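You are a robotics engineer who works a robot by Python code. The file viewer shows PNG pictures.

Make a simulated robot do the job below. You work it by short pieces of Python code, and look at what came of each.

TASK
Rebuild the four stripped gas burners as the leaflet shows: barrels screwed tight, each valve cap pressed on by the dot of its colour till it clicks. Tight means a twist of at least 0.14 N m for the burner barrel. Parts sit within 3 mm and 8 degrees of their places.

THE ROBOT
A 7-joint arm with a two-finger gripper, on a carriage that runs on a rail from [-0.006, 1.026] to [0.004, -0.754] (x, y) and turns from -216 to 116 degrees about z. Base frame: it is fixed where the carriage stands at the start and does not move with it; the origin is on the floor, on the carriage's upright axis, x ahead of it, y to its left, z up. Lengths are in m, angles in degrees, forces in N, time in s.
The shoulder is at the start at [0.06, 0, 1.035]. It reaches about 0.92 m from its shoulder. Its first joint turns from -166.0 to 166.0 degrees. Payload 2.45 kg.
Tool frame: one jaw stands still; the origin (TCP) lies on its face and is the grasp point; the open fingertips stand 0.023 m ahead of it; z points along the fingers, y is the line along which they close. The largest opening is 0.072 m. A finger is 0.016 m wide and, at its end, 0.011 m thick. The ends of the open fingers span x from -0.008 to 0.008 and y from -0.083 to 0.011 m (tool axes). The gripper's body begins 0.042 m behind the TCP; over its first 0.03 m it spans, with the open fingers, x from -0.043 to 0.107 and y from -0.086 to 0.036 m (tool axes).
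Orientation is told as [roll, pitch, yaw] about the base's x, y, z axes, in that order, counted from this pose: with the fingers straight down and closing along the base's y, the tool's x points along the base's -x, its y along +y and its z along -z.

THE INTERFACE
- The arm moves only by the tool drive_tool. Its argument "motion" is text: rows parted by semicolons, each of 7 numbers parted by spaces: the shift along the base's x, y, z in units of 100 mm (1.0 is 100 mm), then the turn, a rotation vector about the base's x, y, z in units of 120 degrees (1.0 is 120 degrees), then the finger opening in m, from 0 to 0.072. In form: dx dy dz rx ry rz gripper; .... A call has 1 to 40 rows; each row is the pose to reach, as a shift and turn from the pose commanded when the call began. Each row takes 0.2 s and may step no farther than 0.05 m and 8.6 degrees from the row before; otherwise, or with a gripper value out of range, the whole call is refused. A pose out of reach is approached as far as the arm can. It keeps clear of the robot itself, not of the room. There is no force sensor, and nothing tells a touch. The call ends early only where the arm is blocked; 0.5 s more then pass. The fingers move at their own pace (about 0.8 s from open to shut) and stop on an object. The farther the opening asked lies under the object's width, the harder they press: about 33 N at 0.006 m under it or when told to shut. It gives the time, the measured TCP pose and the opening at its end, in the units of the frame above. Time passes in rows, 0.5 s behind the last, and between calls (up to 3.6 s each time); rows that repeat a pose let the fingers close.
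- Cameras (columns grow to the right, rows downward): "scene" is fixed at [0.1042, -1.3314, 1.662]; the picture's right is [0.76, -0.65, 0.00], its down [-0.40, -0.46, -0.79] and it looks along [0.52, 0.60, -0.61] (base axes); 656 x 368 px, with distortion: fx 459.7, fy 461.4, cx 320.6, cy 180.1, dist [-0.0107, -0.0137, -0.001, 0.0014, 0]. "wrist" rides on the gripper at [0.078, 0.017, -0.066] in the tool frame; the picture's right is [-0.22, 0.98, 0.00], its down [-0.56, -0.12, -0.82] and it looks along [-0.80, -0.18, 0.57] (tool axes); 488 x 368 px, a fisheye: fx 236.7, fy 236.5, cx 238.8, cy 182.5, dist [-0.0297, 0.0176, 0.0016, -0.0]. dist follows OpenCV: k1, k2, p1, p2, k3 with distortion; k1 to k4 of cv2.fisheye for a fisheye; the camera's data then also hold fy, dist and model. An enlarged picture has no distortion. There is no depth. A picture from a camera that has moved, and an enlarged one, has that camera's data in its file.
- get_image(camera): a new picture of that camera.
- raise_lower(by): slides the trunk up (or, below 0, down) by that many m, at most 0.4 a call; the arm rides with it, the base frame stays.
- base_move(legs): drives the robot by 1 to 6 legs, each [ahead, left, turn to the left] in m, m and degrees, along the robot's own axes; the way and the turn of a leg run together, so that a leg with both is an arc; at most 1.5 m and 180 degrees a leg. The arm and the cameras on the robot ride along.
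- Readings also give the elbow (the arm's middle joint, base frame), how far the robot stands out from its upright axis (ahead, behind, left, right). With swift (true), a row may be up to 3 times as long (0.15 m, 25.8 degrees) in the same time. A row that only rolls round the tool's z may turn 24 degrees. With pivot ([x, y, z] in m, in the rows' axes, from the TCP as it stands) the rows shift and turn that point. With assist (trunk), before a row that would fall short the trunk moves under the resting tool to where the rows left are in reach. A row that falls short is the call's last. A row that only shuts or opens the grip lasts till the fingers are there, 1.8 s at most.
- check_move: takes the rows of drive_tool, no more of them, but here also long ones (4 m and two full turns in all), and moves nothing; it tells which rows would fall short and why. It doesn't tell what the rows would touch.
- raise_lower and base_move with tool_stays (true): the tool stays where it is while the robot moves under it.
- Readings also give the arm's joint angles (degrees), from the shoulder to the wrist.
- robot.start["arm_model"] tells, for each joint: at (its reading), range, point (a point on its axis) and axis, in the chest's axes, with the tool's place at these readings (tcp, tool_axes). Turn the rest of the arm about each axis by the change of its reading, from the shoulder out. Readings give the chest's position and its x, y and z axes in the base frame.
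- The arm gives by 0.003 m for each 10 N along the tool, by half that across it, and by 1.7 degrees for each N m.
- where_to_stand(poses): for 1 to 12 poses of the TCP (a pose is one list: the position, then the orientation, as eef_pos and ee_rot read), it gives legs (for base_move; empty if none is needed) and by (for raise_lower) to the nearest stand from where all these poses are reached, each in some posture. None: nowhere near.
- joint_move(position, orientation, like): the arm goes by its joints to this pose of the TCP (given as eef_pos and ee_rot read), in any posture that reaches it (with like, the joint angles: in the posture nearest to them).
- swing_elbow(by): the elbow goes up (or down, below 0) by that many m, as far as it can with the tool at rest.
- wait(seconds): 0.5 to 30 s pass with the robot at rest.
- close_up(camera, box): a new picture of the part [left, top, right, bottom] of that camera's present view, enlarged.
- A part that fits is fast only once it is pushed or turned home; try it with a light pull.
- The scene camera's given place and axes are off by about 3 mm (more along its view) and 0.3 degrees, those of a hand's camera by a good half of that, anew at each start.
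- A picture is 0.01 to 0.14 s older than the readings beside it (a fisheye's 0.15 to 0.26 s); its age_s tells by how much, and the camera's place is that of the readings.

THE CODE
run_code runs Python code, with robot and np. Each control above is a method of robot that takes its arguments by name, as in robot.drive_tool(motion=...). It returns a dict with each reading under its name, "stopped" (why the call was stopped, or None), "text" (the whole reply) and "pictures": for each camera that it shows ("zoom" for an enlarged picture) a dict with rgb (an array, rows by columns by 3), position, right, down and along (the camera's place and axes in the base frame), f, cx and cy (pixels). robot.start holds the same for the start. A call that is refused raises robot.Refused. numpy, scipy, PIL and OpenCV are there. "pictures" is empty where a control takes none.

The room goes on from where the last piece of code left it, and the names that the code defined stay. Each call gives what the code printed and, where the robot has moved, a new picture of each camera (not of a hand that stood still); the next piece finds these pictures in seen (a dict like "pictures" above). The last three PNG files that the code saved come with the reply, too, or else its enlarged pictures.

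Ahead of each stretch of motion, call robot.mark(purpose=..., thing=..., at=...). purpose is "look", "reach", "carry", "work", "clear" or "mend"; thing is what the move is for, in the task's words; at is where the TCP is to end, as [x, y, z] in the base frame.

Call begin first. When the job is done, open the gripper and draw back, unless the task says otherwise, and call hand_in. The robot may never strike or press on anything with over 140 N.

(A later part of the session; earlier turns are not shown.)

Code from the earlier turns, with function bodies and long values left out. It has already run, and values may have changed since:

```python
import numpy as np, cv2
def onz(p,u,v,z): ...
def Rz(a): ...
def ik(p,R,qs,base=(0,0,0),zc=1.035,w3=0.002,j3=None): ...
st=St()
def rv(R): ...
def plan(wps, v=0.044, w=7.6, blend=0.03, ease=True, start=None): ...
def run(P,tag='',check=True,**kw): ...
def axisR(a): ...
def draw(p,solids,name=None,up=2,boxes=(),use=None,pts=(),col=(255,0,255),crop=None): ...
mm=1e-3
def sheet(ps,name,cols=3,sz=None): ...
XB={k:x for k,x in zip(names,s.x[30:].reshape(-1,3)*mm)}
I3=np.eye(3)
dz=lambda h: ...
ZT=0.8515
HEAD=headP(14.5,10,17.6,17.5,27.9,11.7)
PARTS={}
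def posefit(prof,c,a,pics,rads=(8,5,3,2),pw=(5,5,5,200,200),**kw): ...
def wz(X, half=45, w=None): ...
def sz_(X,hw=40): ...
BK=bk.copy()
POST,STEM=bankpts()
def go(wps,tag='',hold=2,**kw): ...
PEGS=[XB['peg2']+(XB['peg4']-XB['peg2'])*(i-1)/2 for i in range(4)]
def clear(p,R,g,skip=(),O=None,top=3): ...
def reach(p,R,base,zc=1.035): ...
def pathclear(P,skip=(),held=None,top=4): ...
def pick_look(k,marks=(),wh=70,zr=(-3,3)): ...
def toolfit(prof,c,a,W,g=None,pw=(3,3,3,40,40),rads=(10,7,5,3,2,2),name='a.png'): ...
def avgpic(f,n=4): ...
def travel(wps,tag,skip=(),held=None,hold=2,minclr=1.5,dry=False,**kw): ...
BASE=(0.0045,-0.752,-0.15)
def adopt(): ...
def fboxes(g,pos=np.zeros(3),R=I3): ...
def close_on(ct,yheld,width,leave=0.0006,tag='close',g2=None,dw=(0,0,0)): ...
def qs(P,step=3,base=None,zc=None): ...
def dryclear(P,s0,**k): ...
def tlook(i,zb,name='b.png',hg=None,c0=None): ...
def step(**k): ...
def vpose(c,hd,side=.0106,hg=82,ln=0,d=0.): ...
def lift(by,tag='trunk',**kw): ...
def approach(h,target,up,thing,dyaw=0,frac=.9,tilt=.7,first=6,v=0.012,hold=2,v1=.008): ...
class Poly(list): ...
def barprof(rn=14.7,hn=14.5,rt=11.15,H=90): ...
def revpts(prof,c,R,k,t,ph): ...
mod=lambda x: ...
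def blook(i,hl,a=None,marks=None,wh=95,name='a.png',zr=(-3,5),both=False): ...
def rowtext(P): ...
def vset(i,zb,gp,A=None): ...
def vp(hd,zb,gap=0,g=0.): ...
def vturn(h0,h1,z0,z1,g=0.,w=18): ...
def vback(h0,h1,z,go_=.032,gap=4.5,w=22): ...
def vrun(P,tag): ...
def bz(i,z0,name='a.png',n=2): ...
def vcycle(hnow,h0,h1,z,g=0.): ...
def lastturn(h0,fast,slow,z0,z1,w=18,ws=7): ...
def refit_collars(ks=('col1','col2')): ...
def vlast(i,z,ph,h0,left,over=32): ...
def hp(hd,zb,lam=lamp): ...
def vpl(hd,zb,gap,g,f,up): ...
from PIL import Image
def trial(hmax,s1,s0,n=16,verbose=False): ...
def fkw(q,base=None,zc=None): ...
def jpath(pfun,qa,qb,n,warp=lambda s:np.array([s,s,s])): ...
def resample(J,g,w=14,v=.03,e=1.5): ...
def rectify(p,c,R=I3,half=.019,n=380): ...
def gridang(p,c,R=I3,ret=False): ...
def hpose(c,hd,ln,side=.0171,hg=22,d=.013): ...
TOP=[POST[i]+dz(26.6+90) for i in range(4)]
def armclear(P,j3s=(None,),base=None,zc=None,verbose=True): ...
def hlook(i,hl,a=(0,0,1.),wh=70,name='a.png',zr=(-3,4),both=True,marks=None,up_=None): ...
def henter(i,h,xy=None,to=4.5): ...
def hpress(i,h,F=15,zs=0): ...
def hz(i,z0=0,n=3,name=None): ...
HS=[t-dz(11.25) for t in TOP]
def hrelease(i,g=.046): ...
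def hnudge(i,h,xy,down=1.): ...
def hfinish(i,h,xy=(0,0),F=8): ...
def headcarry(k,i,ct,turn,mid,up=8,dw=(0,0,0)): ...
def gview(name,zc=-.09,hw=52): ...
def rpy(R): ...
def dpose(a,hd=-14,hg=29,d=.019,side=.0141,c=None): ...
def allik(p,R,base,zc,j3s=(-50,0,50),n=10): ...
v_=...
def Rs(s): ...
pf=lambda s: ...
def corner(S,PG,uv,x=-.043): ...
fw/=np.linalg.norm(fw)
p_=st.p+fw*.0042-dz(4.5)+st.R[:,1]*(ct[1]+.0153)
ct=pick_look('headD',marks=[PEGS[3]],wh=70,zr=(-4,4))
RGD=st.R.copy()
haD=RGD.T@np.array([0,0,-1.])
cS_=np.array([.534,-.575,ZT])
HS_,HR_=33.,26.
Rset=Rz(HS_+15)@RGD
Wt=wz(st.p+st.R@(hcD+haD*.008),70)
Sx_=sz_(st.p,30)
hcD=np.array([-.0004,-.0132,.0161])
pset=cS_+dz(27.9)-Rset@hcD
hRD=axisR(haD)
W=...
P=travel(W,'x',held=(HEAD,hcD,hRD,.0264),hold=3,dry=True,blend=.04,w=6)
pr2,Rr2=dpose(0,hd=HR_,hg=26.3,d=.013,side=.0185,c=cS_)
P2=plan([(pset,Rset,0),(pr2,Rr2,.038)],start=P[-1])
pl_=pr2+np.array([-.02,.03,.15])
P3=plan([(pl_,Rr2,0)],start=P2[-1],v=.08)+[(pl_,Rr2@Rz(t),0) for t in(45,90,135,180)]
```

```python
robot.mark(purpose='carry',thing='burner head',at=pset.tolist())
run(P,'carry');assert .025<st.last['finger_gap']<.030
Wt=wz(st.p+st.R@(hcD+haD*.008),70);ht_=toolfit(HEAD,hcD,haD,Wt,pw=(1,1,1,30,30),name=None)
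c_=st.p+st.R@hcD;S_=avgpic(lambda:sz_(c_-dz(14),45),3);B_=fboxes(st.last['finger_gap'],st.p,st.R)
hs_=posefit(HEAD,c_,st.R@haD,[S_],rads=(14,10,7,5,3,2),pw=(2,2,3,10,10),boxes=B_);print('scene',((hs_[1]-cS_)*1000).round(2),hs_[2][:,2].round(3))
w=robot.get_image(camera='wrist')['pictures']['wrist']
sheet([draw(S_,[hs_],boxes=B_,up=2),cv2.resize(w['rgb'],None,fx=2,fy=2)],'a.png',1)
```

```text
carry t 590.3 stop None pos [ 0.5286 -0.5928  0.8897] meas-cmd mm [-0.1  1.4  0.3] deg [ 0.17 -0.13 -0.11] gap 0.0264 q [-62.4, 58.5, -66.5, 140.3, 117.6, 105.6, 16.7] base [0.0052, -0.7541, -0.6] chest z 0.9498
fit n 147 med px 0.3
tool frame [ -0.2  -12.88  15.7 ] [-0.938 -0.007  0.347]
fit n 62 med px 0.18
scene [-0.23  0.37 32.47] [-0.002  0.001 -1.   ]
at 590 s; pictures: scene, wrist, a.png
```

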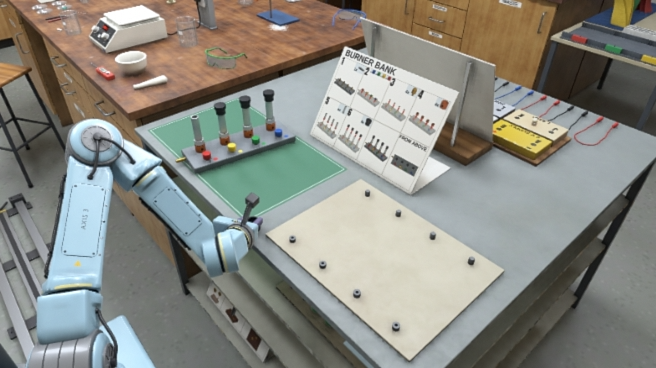

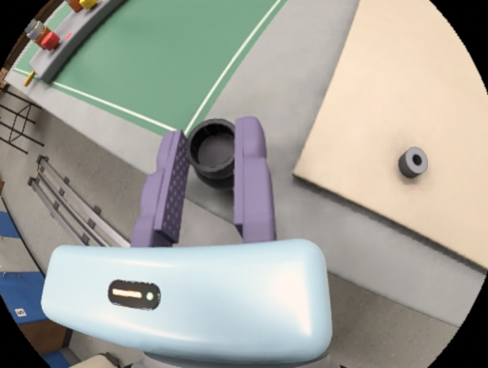

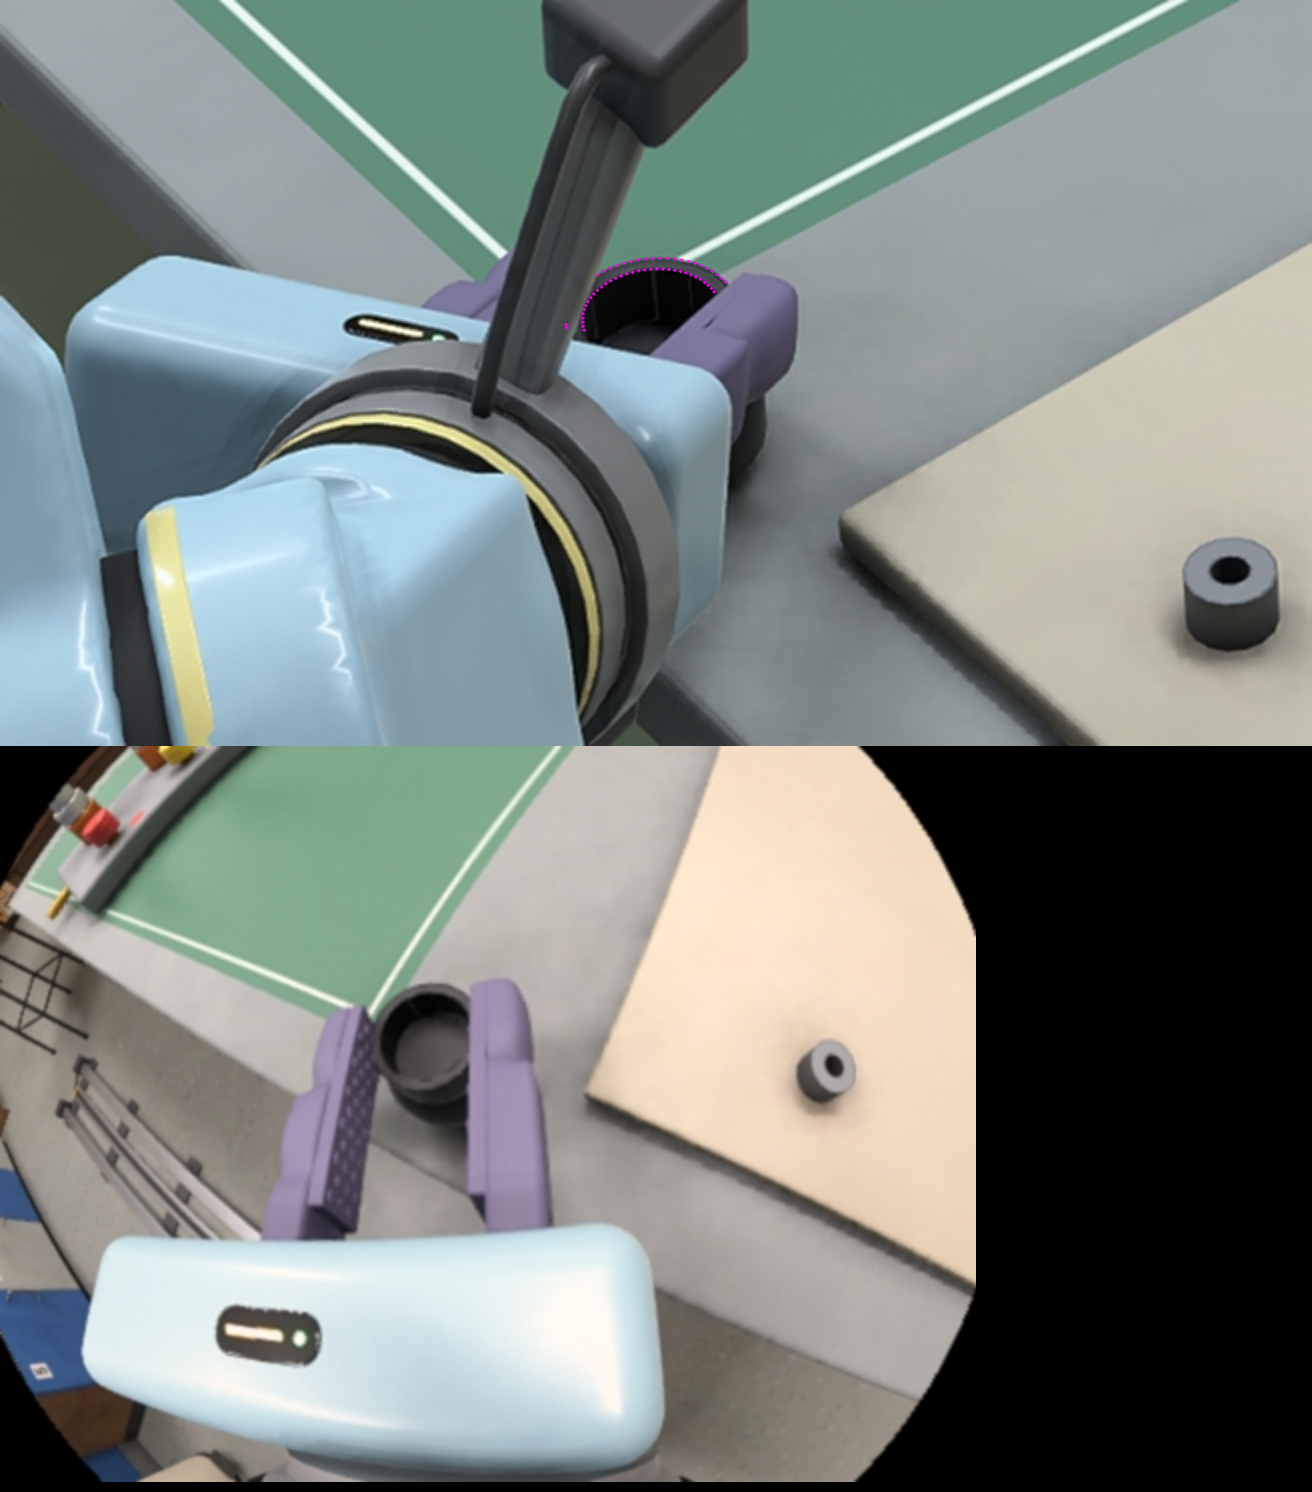

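```python
p_=st.p-dz(5.0);robot.mark(purpose='carry',thing='burner head',at=p_.tolist())
go([(p_,None,0,.004)],'set down',hold=1)
cS2=np.r_[hs_[1][:2],ZT];PARTS['headD']=(HEAD,cS2+dz(27.9),np.diag([1.,-1,-1]))
pr2,Rr2=dpose(0,hd=HR_,hg=27.3,d=.0135,side=.0183,c=cS2)
robot.mark(purpose='reach',thing='burner head',at=pr2.tolist())
o1=(st.p,st.R,.038);o2=(st.p+st.R[:,1]*.005+dz(.5),st.R,.038)
P=plan([(pr2,Rr2,.038)],start=o2,w=6);print(dryclear(P,o2))
run([o1,o2]+P+[P[-1]]*2,'regrip')
ct=pick_look('headD',marks=[XB['sock1']],wh=70,zr=(-3,3))
```

```text
set down t 591.2 stop None pos [ 0.5295 -0.5922  0.8856] meas-cmd mm [0.8 2.  1.2] deg [ 0.41 -0.45 -0.02] gap 0.0264 q [-62.1, 59.1, -65.8, 140.3, 118.1, 106.5, 16.1] base [0.0052, -0.754, -0.6] chest z 0.9499
[(3.7, 'F:headD', 4), (8.3, 'B:table', 5), (13.3, 'F:board', 5), (17.8, 'F:table', 0), (36.8, 'B:board', 3), (37.8, 'B:headD', 5)]
regrip t 594.2 stop None pos [ 0.53   -0.593   0.8771] meas-cmd mm [ 0.3  4.  -1.7] deg [ 0.01 -0.2   0.  ] gap 0.0382 q [-60.6, 68.0, -55.9, 141.6, 137.8, 128.0, 5.1] base [0.0052, -0.7541, -0.6] chest z 0.9501
fit n 312 med px 0.42
cam corr [ 0.93  0.73 -1.52 -2.92 -4.5   9.98] base in tool [  2.07 -17.62  12.5 ]
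at 594 s; pictures: scene, wrist, a.png
```

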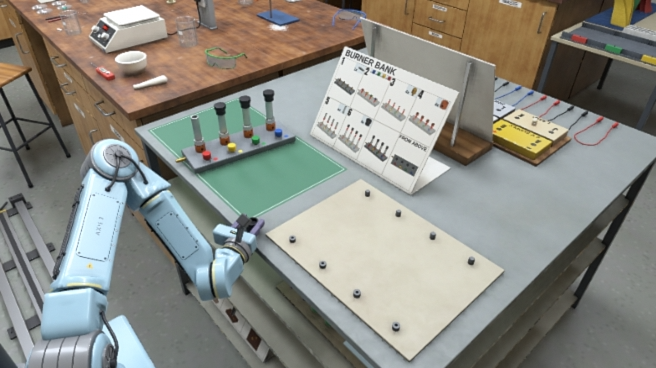

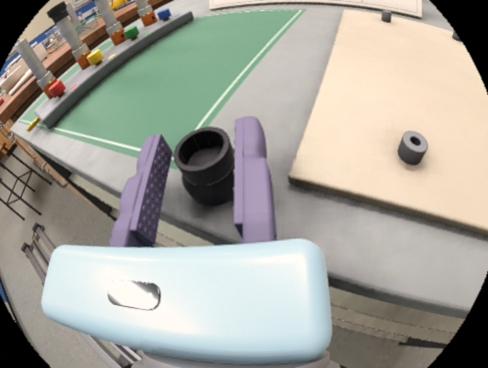

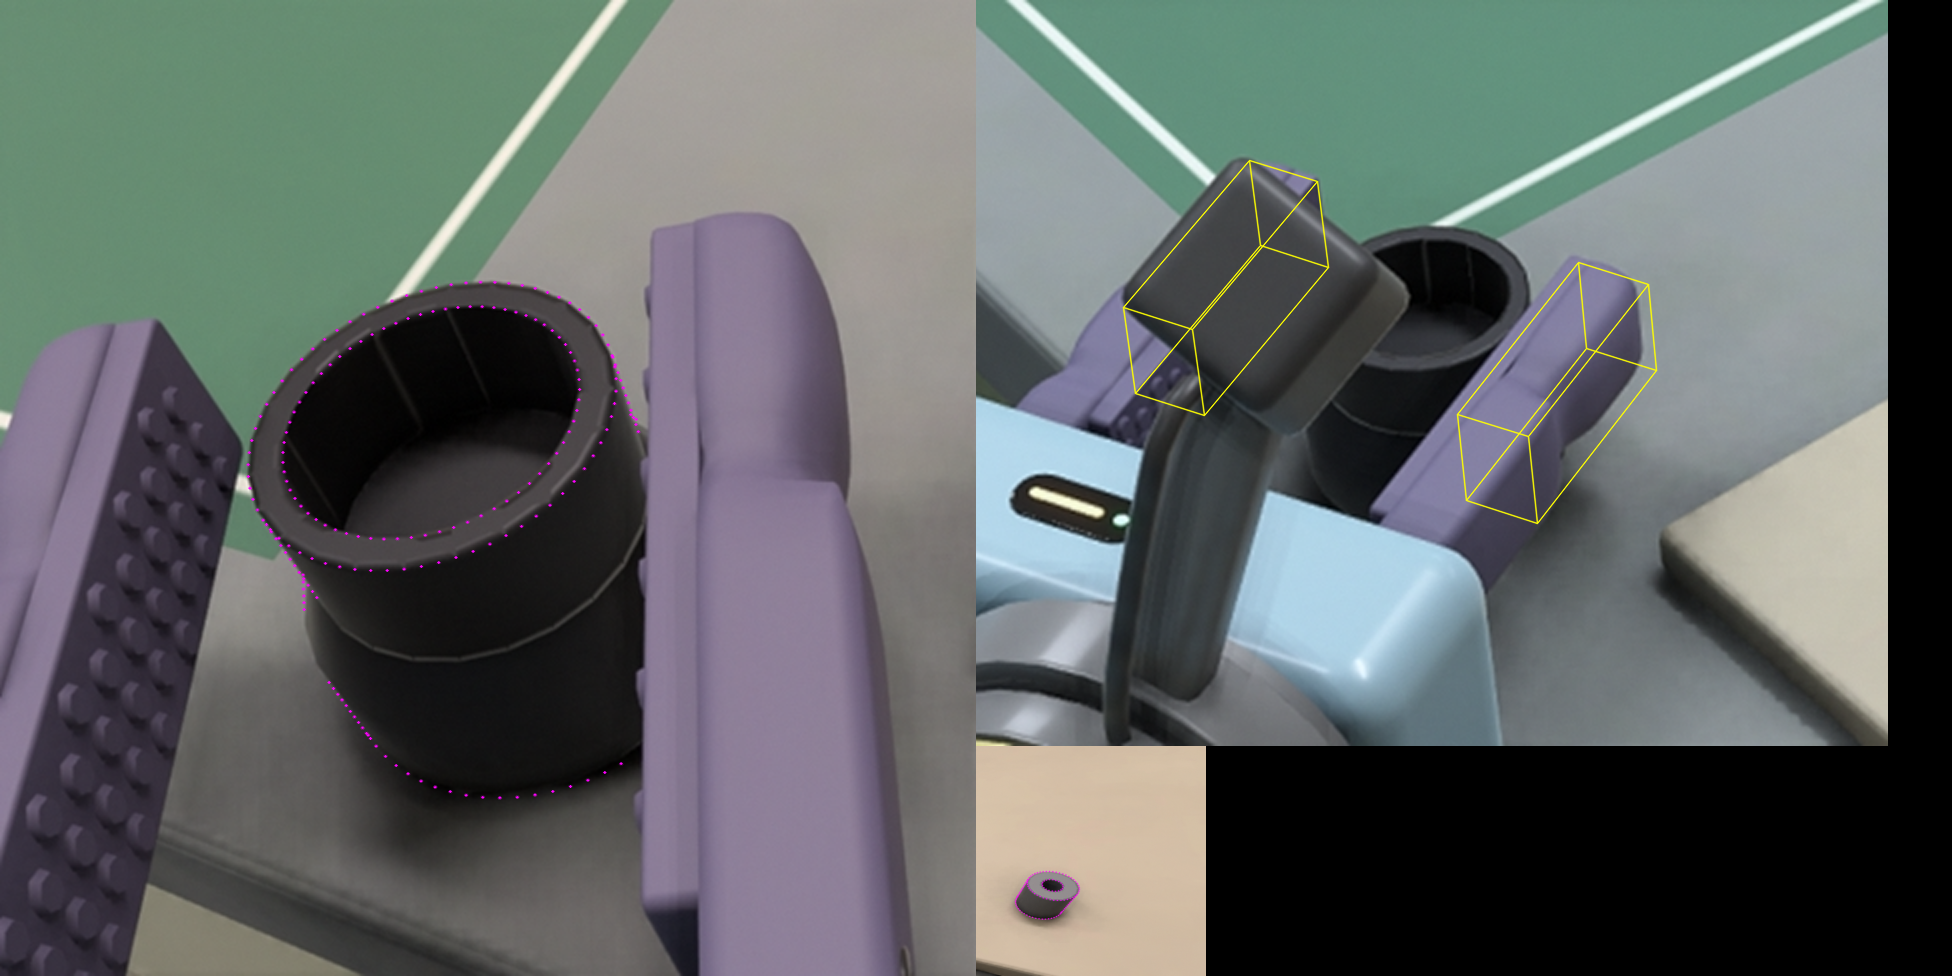

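```python
adopt();RG2=st.R.copy();robot.mark(purpose='reach',thing='burner head',at=st.p.tolist())
hcE=close_on(ct,-.0135,.029,g2=0,dw=dz(.3),leave=.0014);assert .0255<st.last['finger_gap']<.030
haE=RG2.T@np.array([0,0,-1.]);PARTS.pop('headD')
p0_=st.p.copy();p1_=p0_+dz(10);pe_=np.array([.532,-.52,1.03])
bz_=np.array([p1_,p1_+dz(70),pe_+np.array([0,-.04,-.005]),pe_]);pf=lambda s:(1-s)**3*bz_[0]+3*(1-s)**2*s*bz_[1]+3*(1-s)*s*s*bz_[2]+s**3*bz_[3]
sm_=lambda s:np.clip((s-.08)/.92,0,1)**1.25
J=[(pf(s),Rz(6*s)@RG2@Rz(180*sm_(s))) for s in np.linspace(0,1,60)]
P=[(p0_+dz(3),RG2,0),(p1_,RG2,0)]+resample(J,0,w=13,v=.022,e=2);P+=[P[-1]]*2
c=pathclear(P,held=(HEAD,hcE,axisR(haE),.027),top=5);print(len(P),c);print([clear(p,R,.027,top=1)[0] for p,R,g in P[::2]]);qs(P,3)
t_=robot.check_move(motion=rowtext(P))['text'];print(t_);assert 'every row' in t_ and min(d for d,k,n in c if n>0)>4 if any(n>0 for d,k,n in c) else 'every row' in t_
robot.mark(purpose='carry',thing='burner head',at=(HS[0]+dz(2)).tolist())
run(P,'flip',swift=True);assert .0255<st.last['finger_gap']<.030
Wt=wz(st.p+st.R@(hcE+haE*.008),70);ht_=toolfit(HEAD,hcE,haE,Wt,pw=(1,1,1,30,30),name='b.png')
c_=st.p+st.R@hcE;S_=avgpic(lambda:sz_(c_+dz(14),26),6);B_=fboxes(st.last['finger_gap'],st.p,st.R)
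hs_=posefit(HEAD,c_,st.R@haE,[S_],rads=(24,16,10,7,5,3,2),pw=(3,3,3,10,10),boxes=B_);print('scene',((hs_[1]-c_)*1000).round(2),hs_[2][:,2].round(3))
gD,v_=gridang(S_,hs_[1]+hs_[2][:,2]*.0279,ret=True);sheet([draw(S_,[hs_],boxes=B_,up=2),v_],'a.png',1)
```

```text
close t 594.9 stop None pos [ 0.5268 -0.5911  0.878 ] meas-cmd mm [-2.6  2.7  0.4] deg [ 0.04 -0.3   0.2 ] gap 0.0267 q [-61.0, 67.5, -55.6, 141.8, 138.2, 127.4, 5.1] base [0.0052, -0.7541, -0.6] chest z 0.9501
21 [(1.4, 'H:table', 0), (8.6, 'B:table', 0), (14.8, 'F:board', 0), (18.6, 'F:table', 0), (21.8, 'H:board', 0)]
[(10.1, 'B:table'), (10.1, 'B:table'), (34.4, 'B:table'), (66.8, 'B:table'), (89.7, 'B:table'), (100.0, 'B:sock1'), (78.4, 'B:board'), (65.8, 'B:table'), (70.2, 'B:table'), (74.7, 'B:table'), (74.7, 'B:table')]
0 [ 0.529 -0.594  0.881] [-60.  66. -56. 142. 137. 127.   4.] 0.0 0.3208 0
3 [ 0.529 -0.593  0.909] [-59.  59. -56. 143. 133. 124.   3.] 0.0 0.3166 0.0
6 [ 0.53  -0.582  0.958] [-60.  47. -56. 142. 132. 112.  40.] 0.0 0.3184 0.0
9 [ 0.531 -0.568  0.991] [-62.  39. -56. 141. 134. 102.  80.] 0.0 0.3264 0.0
12 [ 0.532 -0.551  1.013] [-64.  35. -56. 139. 136.  94. 120.] 0.0 0.3364 0.0
15 [ 0.532 -0.532  1.026] [-67.  33. -56. 137. 139.  89. 160.] 0.0 0.3462 0.0
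18 [ 0.532 -0.52   1.03 ] [-48.  24. -29. 136. 144.  83. 172.] 0.0 0.352 0
20 [ 0.532 -0.52   1.03 ] [-48.  24. -29. 136. 144.  83. 172.] 0.0 0.352 0
every row is in reach
flip t 599.2 stop None pos [ 0.5318 -0.5171  1.0294] meas-cmd mm [-0.2  2.9 -0.6] deg [-0.29  0.4  -0.4 ] gap 0.0 q [-38.0, 21.8, -15.8, 136.1, 147.4, 80.4, 166.5] base [0.0052, -0.7541, -0.6] chest z 0.9496
Traceback (most recent call last):
  File "code227", line 12, in <module>
    run(P,'flip',swift=True);assert .0255<st.last['finger_gap']<.030
                                    ^^^^^^^^^^^^^^^^^^^^^^^^^^^^^^^^
AssertionError
at 599 s; pictures: scene, wrist
```

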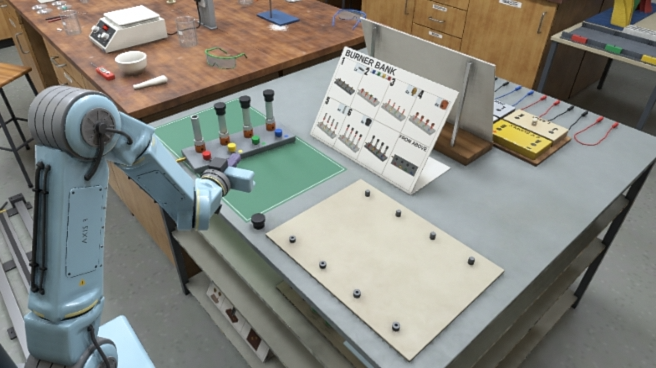

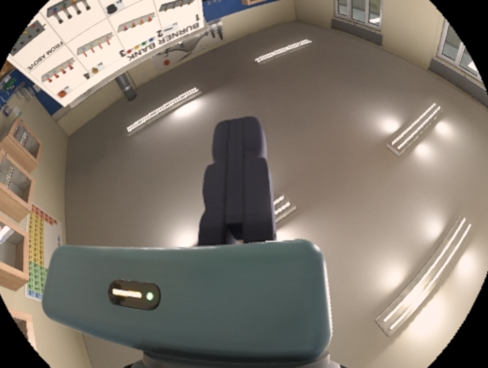

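```python
S_=avgpic(lambda:sz_(cS2+dz(14),26),6);im=np.clip((S_['rgb']/170.)**.8*255,0,255).astype('uint8');Image.fromarray(cv2.resize(im,None,fx=2,fy=2,interpolation=cv2.INTER_CUBIC)).save('a.png')
a=robot.get_image(camera='scene')['pictures']['scene']['rgb'];Image.fromarray(a).resize((1312,736),Image.LANCZOS).save('b.png')
```

```text
at 599 s; pictures: a.png, b.png
```

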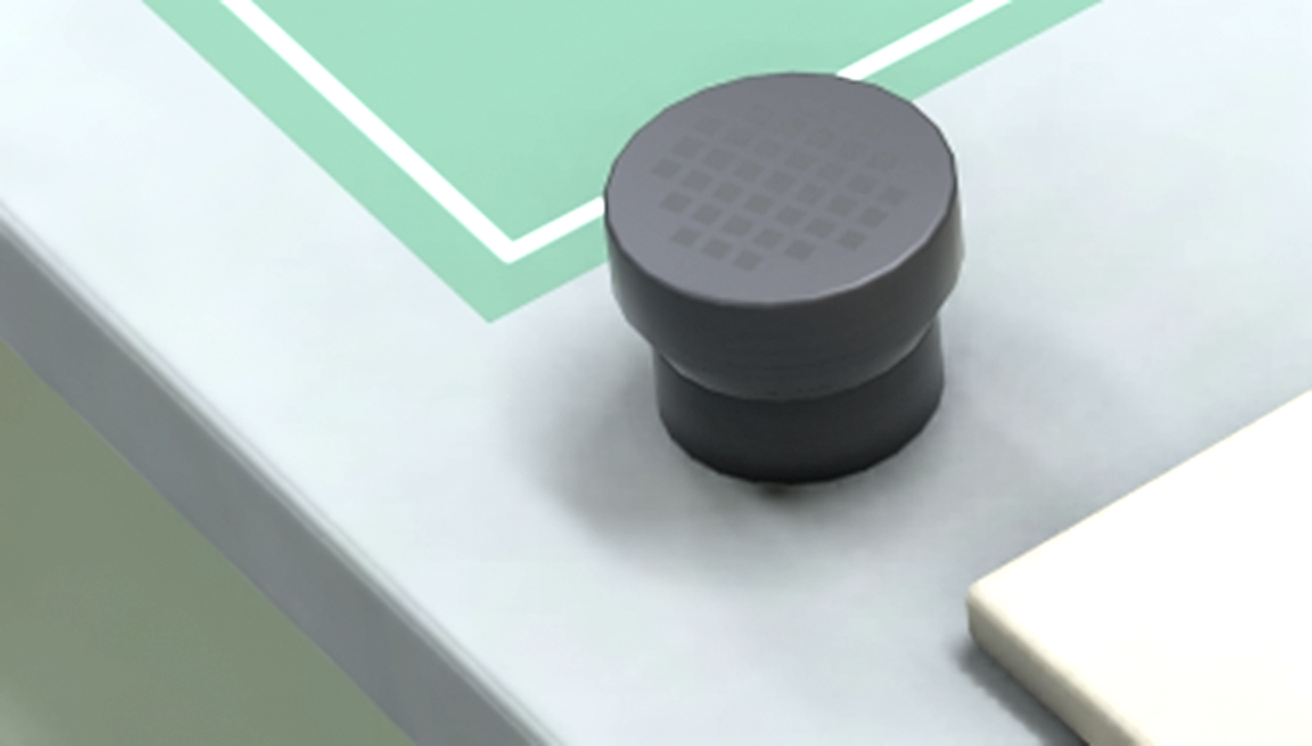

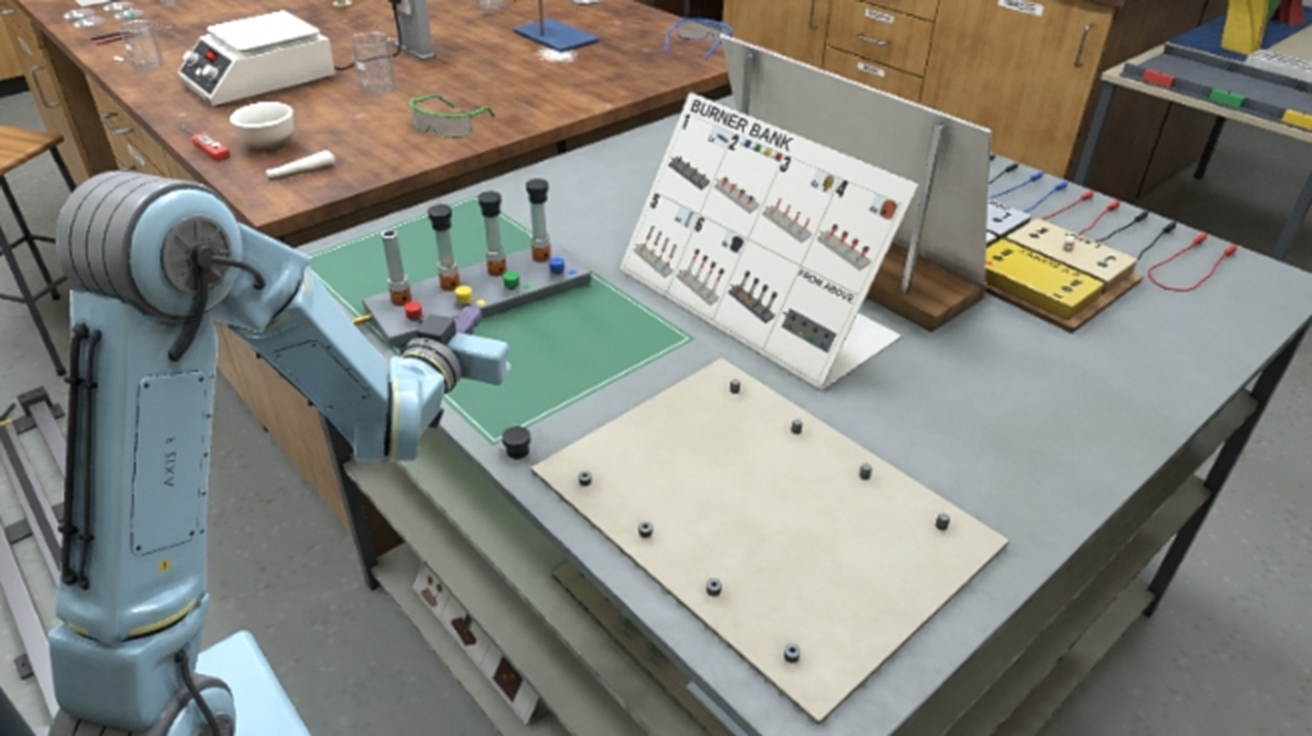

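```python
c_=onz(S_,785/2,186/2,ZT+.0279);c_[2]=ZT
h_=posefit(HEAD,c_,[0,0,1.],[S_],rads=(12,8,6,4,3,2),pw=(3,3,.05,5,5));print(h_[1].round(4),h_[2][:,2].round(3))
gD,v_=gridang(S_,h_[1]+dz(27.9),ret=True);sheet([draw(S_,[h_],up=1),v_],'a.png',2)
cD2=h_[1].copy();PARTS['headD']=(HEAD,cD2,I3);turnD=-((gD-BK[3]+45)%90-45);print('turn',turnD)
for ln in(28,32):
  for hq in(20,30,40,50,60):
    print(ln,hq,reach(*hpose(HS[0]+dz(32),hq,ln),BASE,.95),clear(*hpose(HS[0],hq,ln),.046,skip=('bar1',),top=2),'| pick',round(hq-turnD),clear(*hpose(cD2,hq-turnD,ln,side=.0232),.049,skip=('headD',),top=2))
```

```text
fit n 173 med px 0.41
[ 0.552  -0.5711  0.8515] [0.002 0.005 1.   ]
grid 21.5 period 3.8 peak/median 171 off bank 29.6
turn -29.630035114837327
28 20 0.736 [(41.2, 'F:head2'), (48.0, 'F:bar2')] | pick 50 [(9.4, 'F:table'), (13.3, 'F:board')]
28 30 0.7272 [(33.8, 'F:head2'), (40.7, 'F:bar2')] | pick 60 [(9.4, 'F:table'), (18.0, 'F:board')]
28 40 0.7209 [(26.9, 'F:head2'), (33.8, 'F:bar2')] | pick 70 [(9.4, 'F:table'), (23.3, 'F:board')]
28 50 0.7175 [(21.2, 'F:head2'), (28.3, 'F:bar2')] | pick 80 [(9.4, 'F:table'), (29.0, 'F:board')]
28 60 0.717 [(17.7, 'F:head2'), (24.8, 'F:bar2')] | pick 90 [(9.4, 'F:table'), (33.8, 'B:board')]
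32 20 0.7242 [(40.8, 'F:head2'), (47.8, 'F:bar2')] | pick 50 [(9.3, 'F:table'), (13.5, 'F:board')]
32 30 0.7144 [(33.5, 'F:head2'), (40.5, 'F:bar2')] | pick 60 [(9.3, 'F:table'), (18.1, 'F:board')]
32 40 0.7076 [(26.6, 'F:head2'), (33.7, 'F:bar2')] | pick 70 [(9.3, 'F:table'), (23.2, 'F:board')]
32 50 0.7041 [(20.9, 'F:head2'), (28.2, 'F:bar2')] | pick 80 [(9.3, 'F:table'), (25.5, 'B:table')]
32 60 0.704 [(17.5, 'F:head2'), (24.9, 'F:bar2')] | pick 90 [(9.3, 'F:table'), (25.5, 'B:table')]
at 599 s; pictures: a.png
```

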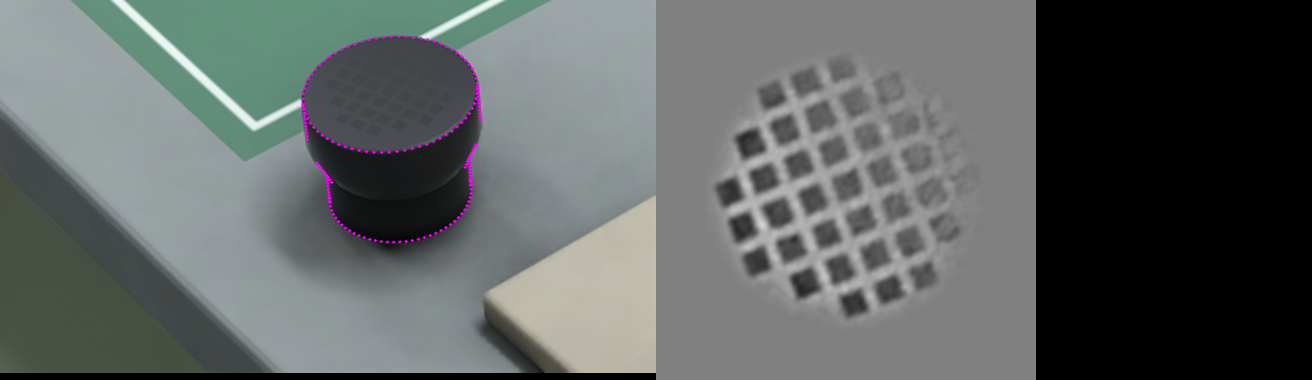

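```python
pD2,RD2=hpose(cD2,60,32,side=.0232,hg=22.5);pp_=pD2-RD2[:,2]*.055
qa_=np.array(st.last['joint angles'],float);ZCn=st.last['chest position'][2]
qb_,e=ik(pp_,RD2,np.array([-30,30,-20,110,40,60,-40.]),base=BASE,zc=ZCn,j3=-20,w3=.5);print(qb_.round(),e)
bz_=np.array([st.p,st.p+np.array([0,-.02,0]),pp_-RD2[:,2]*.05,pp_]);pf=lambda s:(1-s)**3*bz_[0]+3*(1-s)**2*s*bz_[1]+3*(1-s)*s*s*bz_[2]+s**3*bz_[3]
J=jpath(pf,qa_,qb_,48);J[0]=(st.p,st.R,qa_);J[-1]=(pp_,RD2,qb_)
print('total',sum(np.degrees(np.linalg.norm(rv(b[1]@a[1].T))) for a,b in zip(J,J[1:])))
for p,R,q in J[::6]: print(p.round(3),R[:,2].round(2),R[:,0].round(2),q.round(),clear(p,R,.049,top=2))
Pm=resample([(p,R) for p,R,q in J],.049,w=17,v=.025,e=1.5);Pm=[(p,R,min(.049,.049*(n+1)/8)) for n,(p,R,g) in enumerate(Pm)]
P=Pm+plan([(pD2,RD2,.049,.02)],start=Pm[-1]);P+=[P[-1]]*3
print(len(P),pathclear(P,top=5));armclear(P);print(robot.check_move(motion=rowtext(P))['text'])
hc_=RD2.T@(cD2-pD2);R1=Rz(turnD)@RD2;p1=TOP[0]+dz(8)-R1@hc_
Pc=plan([(np.array([.555,-.55,.97]),RD2,0),(np.array([.58,-.30,1.06]),Rz(turnD*.9)@RD2,0),(p1+dz(12),R1,0),(p1-dz(21),R1,0)],start=P[-1],v=.1,w=20)
print(len(Pc),robot.check_move(motion=rowtext(P[::2]+Pc))['text']);qs(P+Pc,6)
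```

```text
[ -28.   22.  -20.  121.   55.   40. -116.] 8.142555039738087e-14
total 373.7097479392198
[ 0.532 -0.52   1.03 ] [ 0.85  0.53 -0.  ] [-0. -0. -1.] [-38.  22. -16. 136. 147.  80. 166.] [(71.4, 'B:headD'), (74.7, 'B:table')]
[ 0.531 -0.53   1.028] [ 0.79  0.61 -0.08] [ 0.36 -0.57 -0.74] [-33.  20. -16. 136. 136.  75. 131.] [(64.3, 'B:headD'), (78.4, 'B:table')]
[ 0.527 -0.543  1.021] [ 0.72  0.67 -0.17] [ 0.67 -0.74 -0.08] [-29.  19. -17. 135. 124.  70.  96.] [(116.4, 'B:headD'), (118.8, 'B:sock1')]
[ 0.523 -0.557  1.01 ] [ 0.64  0.71 -0.28] [ 0.7  -0.4   0.59] [-26.  18. -17. 133. 113.  65.  61.] [(111.1, 'F:headD'), (114.4, 'B:headD')]
[ 0.518 -0.571  0.997] [ 0.56  0.72 -0.4 ] [0.36 0.23 0.91] [-24.  18. -18. 132. 101.  60.  25.] [(99.1, 'F:headD'), (117.5, 'B:headD')]
[ 0.514 -0.584  0.981] [ 0.48  0.7  -0.53] [-0.25  0.68  0.69] [-22.  18. -18. 129.  90.  55. -10.] [(78.0, 'F:headD'), (85.7, 'F:table')]
[ 0.511 -0.592  0.965] [ 0.39  0.65 -0.65] [-0.8   0.59  0.11] [-23.  19. -19. 127.  78.  50. -45.] [(49.8, 'F:table'), (52.7, 'F:headD')]
[ 0.511 -0.595  0.948] [ 0.32  0.57 -0.76] [-0.91 -0.04 -0.41] [-24.  20. -19. 124.  67.  45. -80.] [(39.3, 'F:board'), (43.5, 'F:table')]
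[ 0.514 -0.591  0.932] [ 0.26  0.46 -0.85] [-0.42 -0.73 -0.53] [ -28.   22.  -20.  121.   55.   40. -116.] [(35.2, 'F:headD'), (48.4, 'F:board')]
32 [(5.5, 'F:headD', 27), (9.8, 'F:table', 28), (18.6, 'F:board', 27), (41.1, 'B:headD', 28), (45.9, 'B:table', 28)]
j3 None axis-to-thing 113 ('headD', 28, array([ 0.27 , -0.66 ,  1.289])) ikerr 0.0
every row is in reach
7 every row is in reach
0 [ 0.532 -0.521  1.03 ] [-37.  22. -16. 136. 146.  80. 162.] 0.0 0.3523 0.0061
6 [ 0.526 -0.548  1.017] [-27.  18. -16. 134. 120.  68.  83.] 0.0 0.3621 0.0429
12 [ 0.516 -0.579  0.989] [-21.  18. -16. 130.  95.  57.   6.] 0.0 0.3825 0.049
18 [ 0.511 -0.595  0.955] [-21.  19. -16. 125.  71.  46. -66.] 0.0 0.4108 0.049
24 [ 0.515 -0.589  0.928] [ -24.   22.  -16.  121.   55.   38. -115.] 0.0 0.4326 0.049
30 [ 0.528 -0.565  0.885] [ -27.   29.  -16.  120.   66.   36. -122.] 0.0 0.4391 0.049
36 [ 0.578 -0.266  1.056] [-53.  40. -16.  62.  -9.  55.  -6.] 0.0 0.6661 0.0
38 [ 0.575 -0.186  1.013] [-56.  53. -16.  45. -14.  62.   1.] 0.0 0.7052 0
at 599 s; pictures: scene, wrist
```

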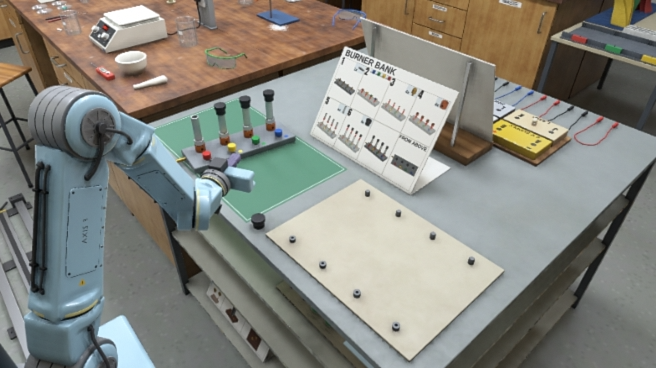

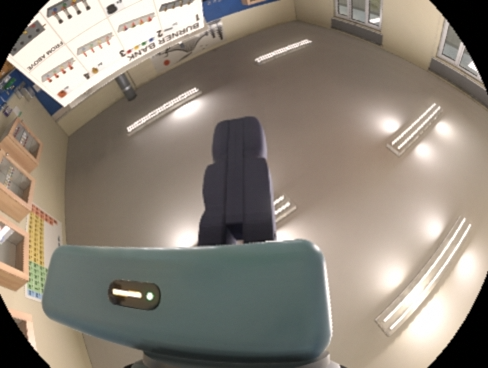

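```python
robot.mark(purpose='mend',thing='burner head',at=pD2.tolist())
run(P,'to headD',swift=True)
ct=pick_look('headD',marks=[STEM[0]+dz(10),STEM[2]+dz(10)],wh=80);print(RD2.T@(cD2-pD2)*1000)
```

```text
to headD t 605.7 stop None pos [ 0.5276 -0.5626  0.8866] meas-cmd mm [-0.8  2.9  1.6] deg [-0.08 -0.15  0.09] gap 0.049 q [-39.3, 30.8, -31.3, 120.0, 69.8, 44.1, -127.3] base [0.0052, -0.7541, -0.6] chest z 0.9496
fit n 204 med px 0.28
cam corr [-0.66  2.06  1.96 -0.87  0.37  0.24] base in tool [ 14.11 -24.83  32.91]
[ 11.92318345 -23.2         32.08108216]
at 606 s; pictures: scene, wrist, a.png
```

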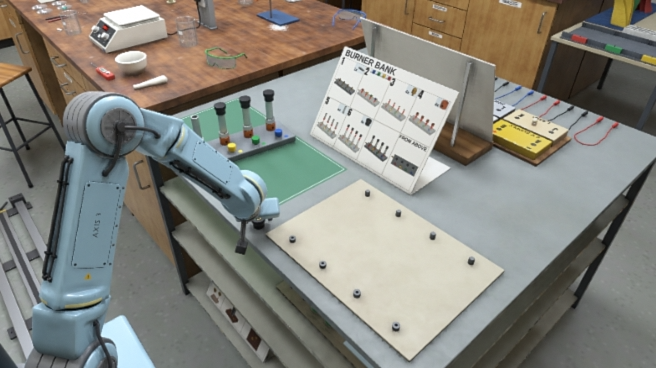

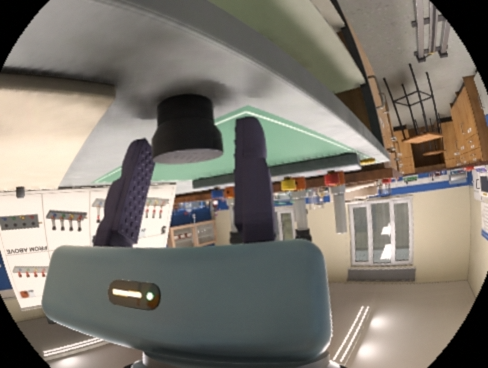

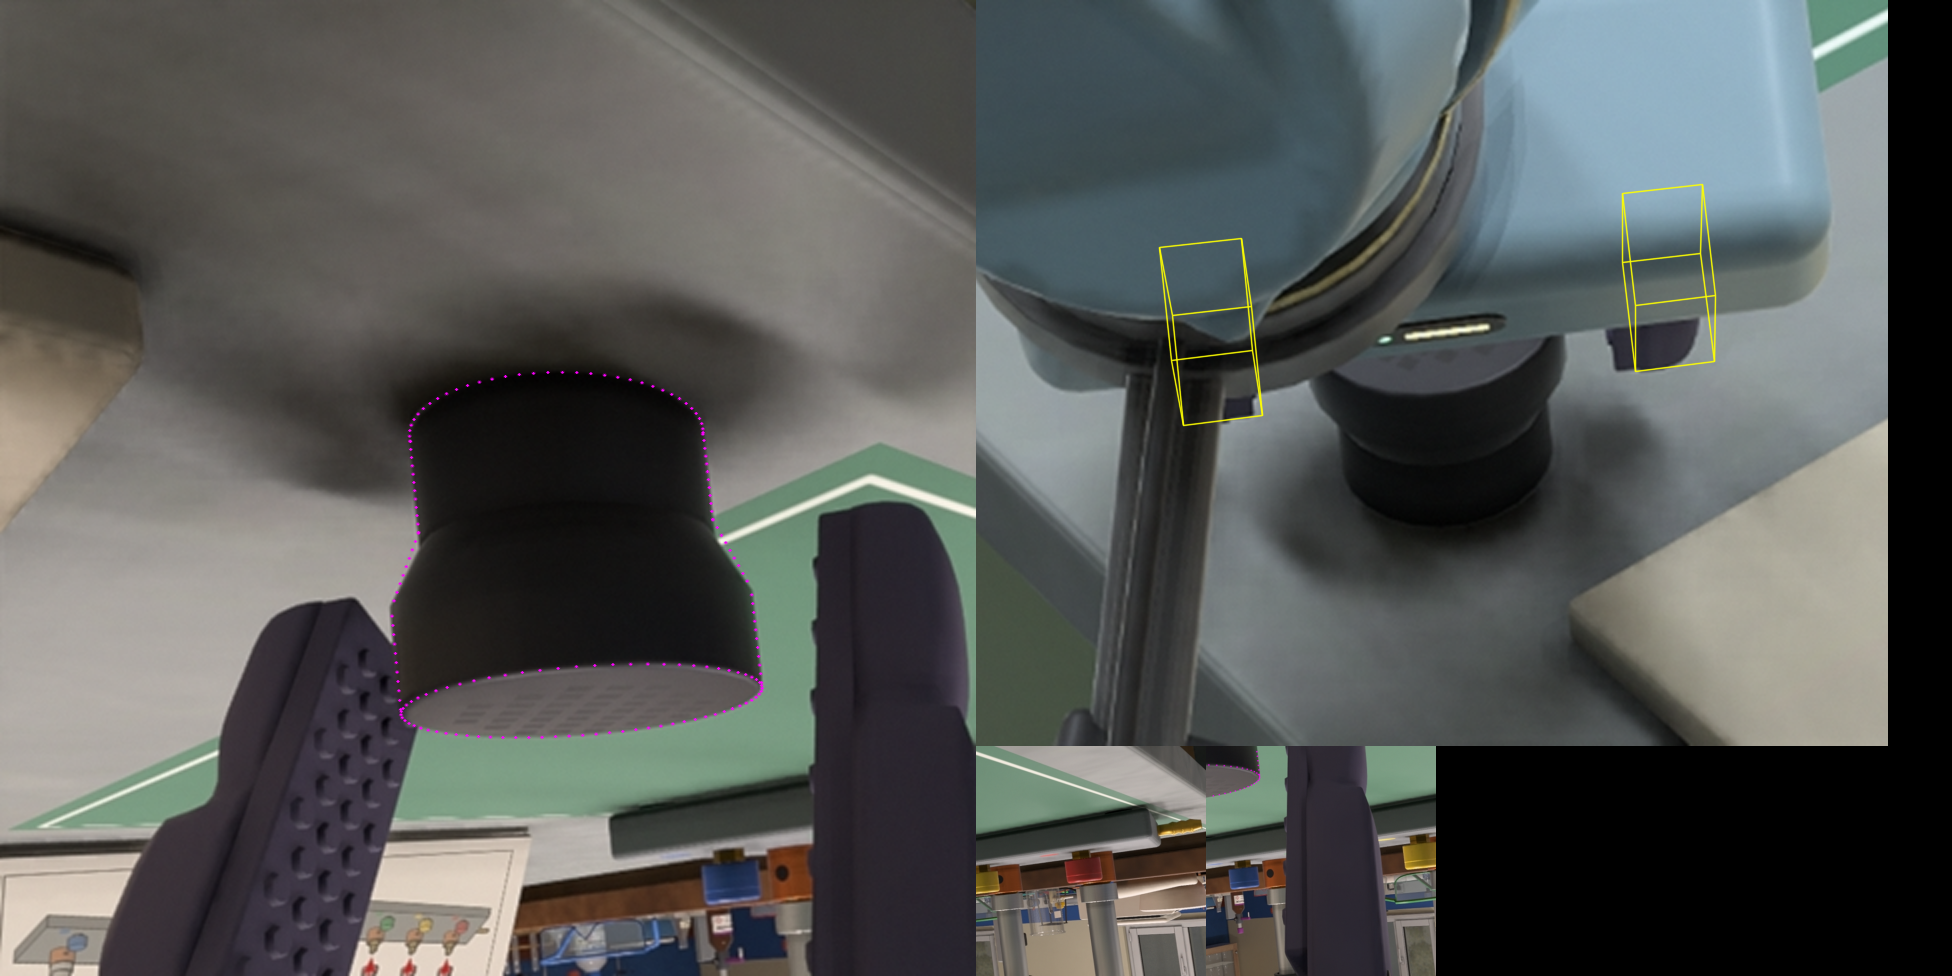

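```python
adopt();RG=st.R.copy();robot.mark(purpose='mend',thing='burner head',at=st.p.tolist())
hcF=close_on(ct,-.0171,.0352,g2=0,dw=st.R@np.array([.0021,0,.0011]));assert .032<st.last['finger_gap']<.036
PARTS.pop('headD');R1=Rz(turnD)@RG;p1=TOP[0]+dz(8)-R1@hcF
W=[(st.p+dz(10),None,0,.007),(np.array([.54,-.53,.965]),Rz(turnD*.1)@RG,0),(np.array([.565,-.27,1.055]),Rz(turnD*.9)@RG,0),(p1+dz(12),R1,0),(p1,R1,0,.012)]
robot.mark(purpose='carry',thing='burner head',at=p1.tolist())
P=travel(W,'carry',held=(HEAD,hcF,RG.T,.034),hold=3,blend=.04,minclr=-1,dry=True,v=.04);armclear(P)
run(P,'carry');assert .032<st.last['finger_gap']<.036
h=hlook(0,hcF,marks=[TOP[0]-dz(30),POST[1]+dz(45),HS[1]+dz(5)])
```

```text
close t 606.8 stop None pos [ 0.5335 -0.5676  0.8836] meas-cmd mm [ 0.2  0.4 -1.3] deg [-0.08 -0.15  0.09] gap 0.0343 q [-38.1, 31.6, -31.2, 119.1, 69.3, 44.9, -127.9] base [0.0052, -0.7541, -0.6] chest z 0.9496
18 rows; clear [(1.2, 'H:table', 0), (8.7, 'H:bar1', 14), (10.8, 'F:table', 0), (18.6, 'F:bar1', 14), (23.6, 'F:board', 0), (26.2, 'H:board', 0)]
j3 None axis-to-thing 129 ('board', 0, array([ 0.264, -0.622,  1.28 ])) ikerr 0.0
carry t 610.5 stop None pos [ 0.5795 -0.1922  1.0319] meas-cmd mm [ 1.4 -0.7 -2.2] deg [-0.39  0.   -0.28] gap 0.0343 q [-67.8, 60.5, -61.1, 42.1, 28.3, 74.0, -19.6] base [0.0052, -0.7541, -0.6] chest z 0.9503
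fit n 992 med px 0.33
wrist [ 0.85 -2.48 18.06] [-0.34  0.04]
scene [ 0.86 -2.87 18.59] [0.59 0.08]
fit n 220 med px 0.35
cam corr [ 0.27 -2.12 -1.87 -5.9  -6.72 -5.55] in tool [ 11.52 -16.76  32.06] [-0.529 -0.    -0.848] | off seat [ 1.02 -2.44 18.03] tilt [-0.42  0.3 ]
at 611 s; pictures: scene, wrist, a.png
```

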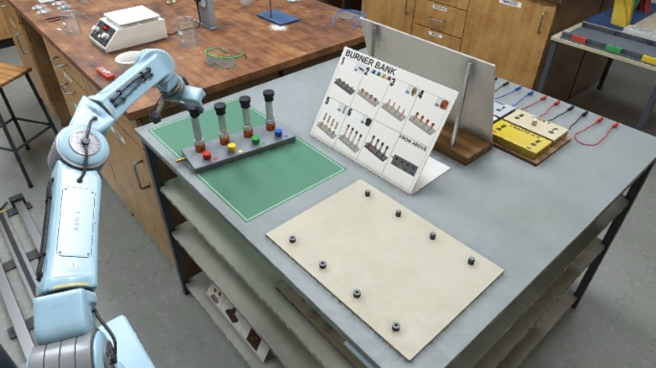

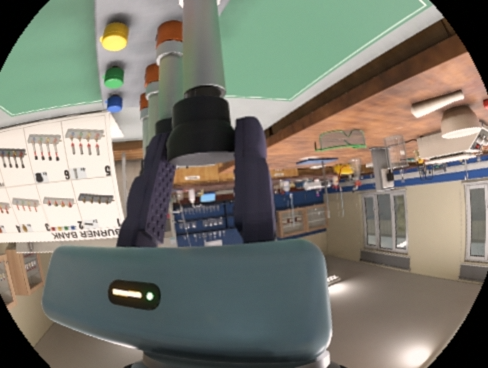

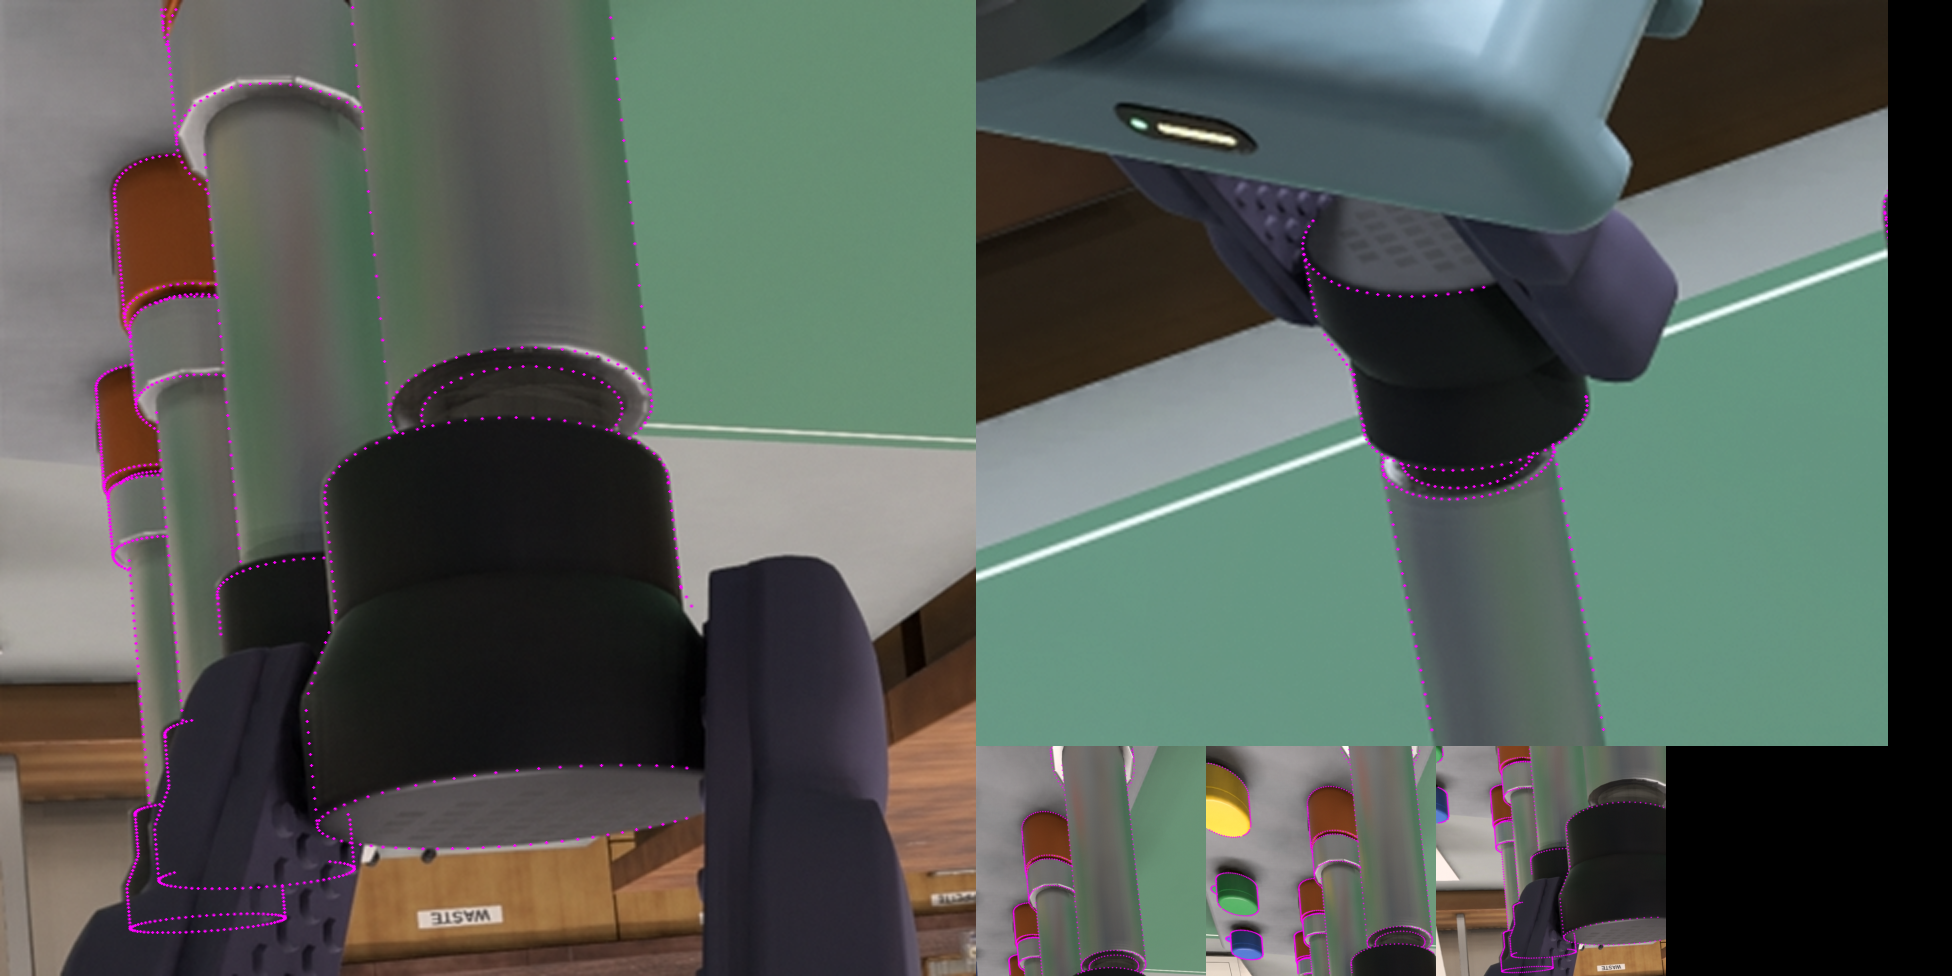

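```python
MK1=[TOP[0]-dz(30),POST[1]+dz(45),HS[1]+dz(5)]
h=(h[0],np.r_[HS[0][:2]+np.array([.9,-2.55])*mm,HS[0][2]+.0182],I3)
hl=approach(h,HS[0],13.4,'burner head',frac=.92,tilt=0,first=2,v=.005,hold=3,v1=.005)
h=hlook(0,st.hc,marks=MK1)
```

```text
approach t 611.8 stop None pos [ 0.5772 -0.1879  1.0262] meas-cmd mm [-0.3  3.3 -1.2] deg [-0.39  0.   -0.18] gap 0.0343 q [-67.9, 61.0, -60.9, 41.8, 28.4, 73.6, -19.1] base [0.0052, -0.7541, -0.6] chest z 0.9503
fit n 818 med px 0.32
wrist [ 0.29  1.03 13.76] [0.05 0.2 ]
scene [ 0.    0.79 13.35] [0.69 0.17]
fit n 231 med px 0.41
cam corr [ 0.65  1.12  1.31 -7.42  0.34 -4.35] in tool [ 11.85 -16.64  31.75] [-0.527 -0.009 -0.85 ] | off seat [ 0.04  0.97 13.81] tilt [ 0.11 -0.14]
at 612 s; pictures: scene, wrist, a.png
```

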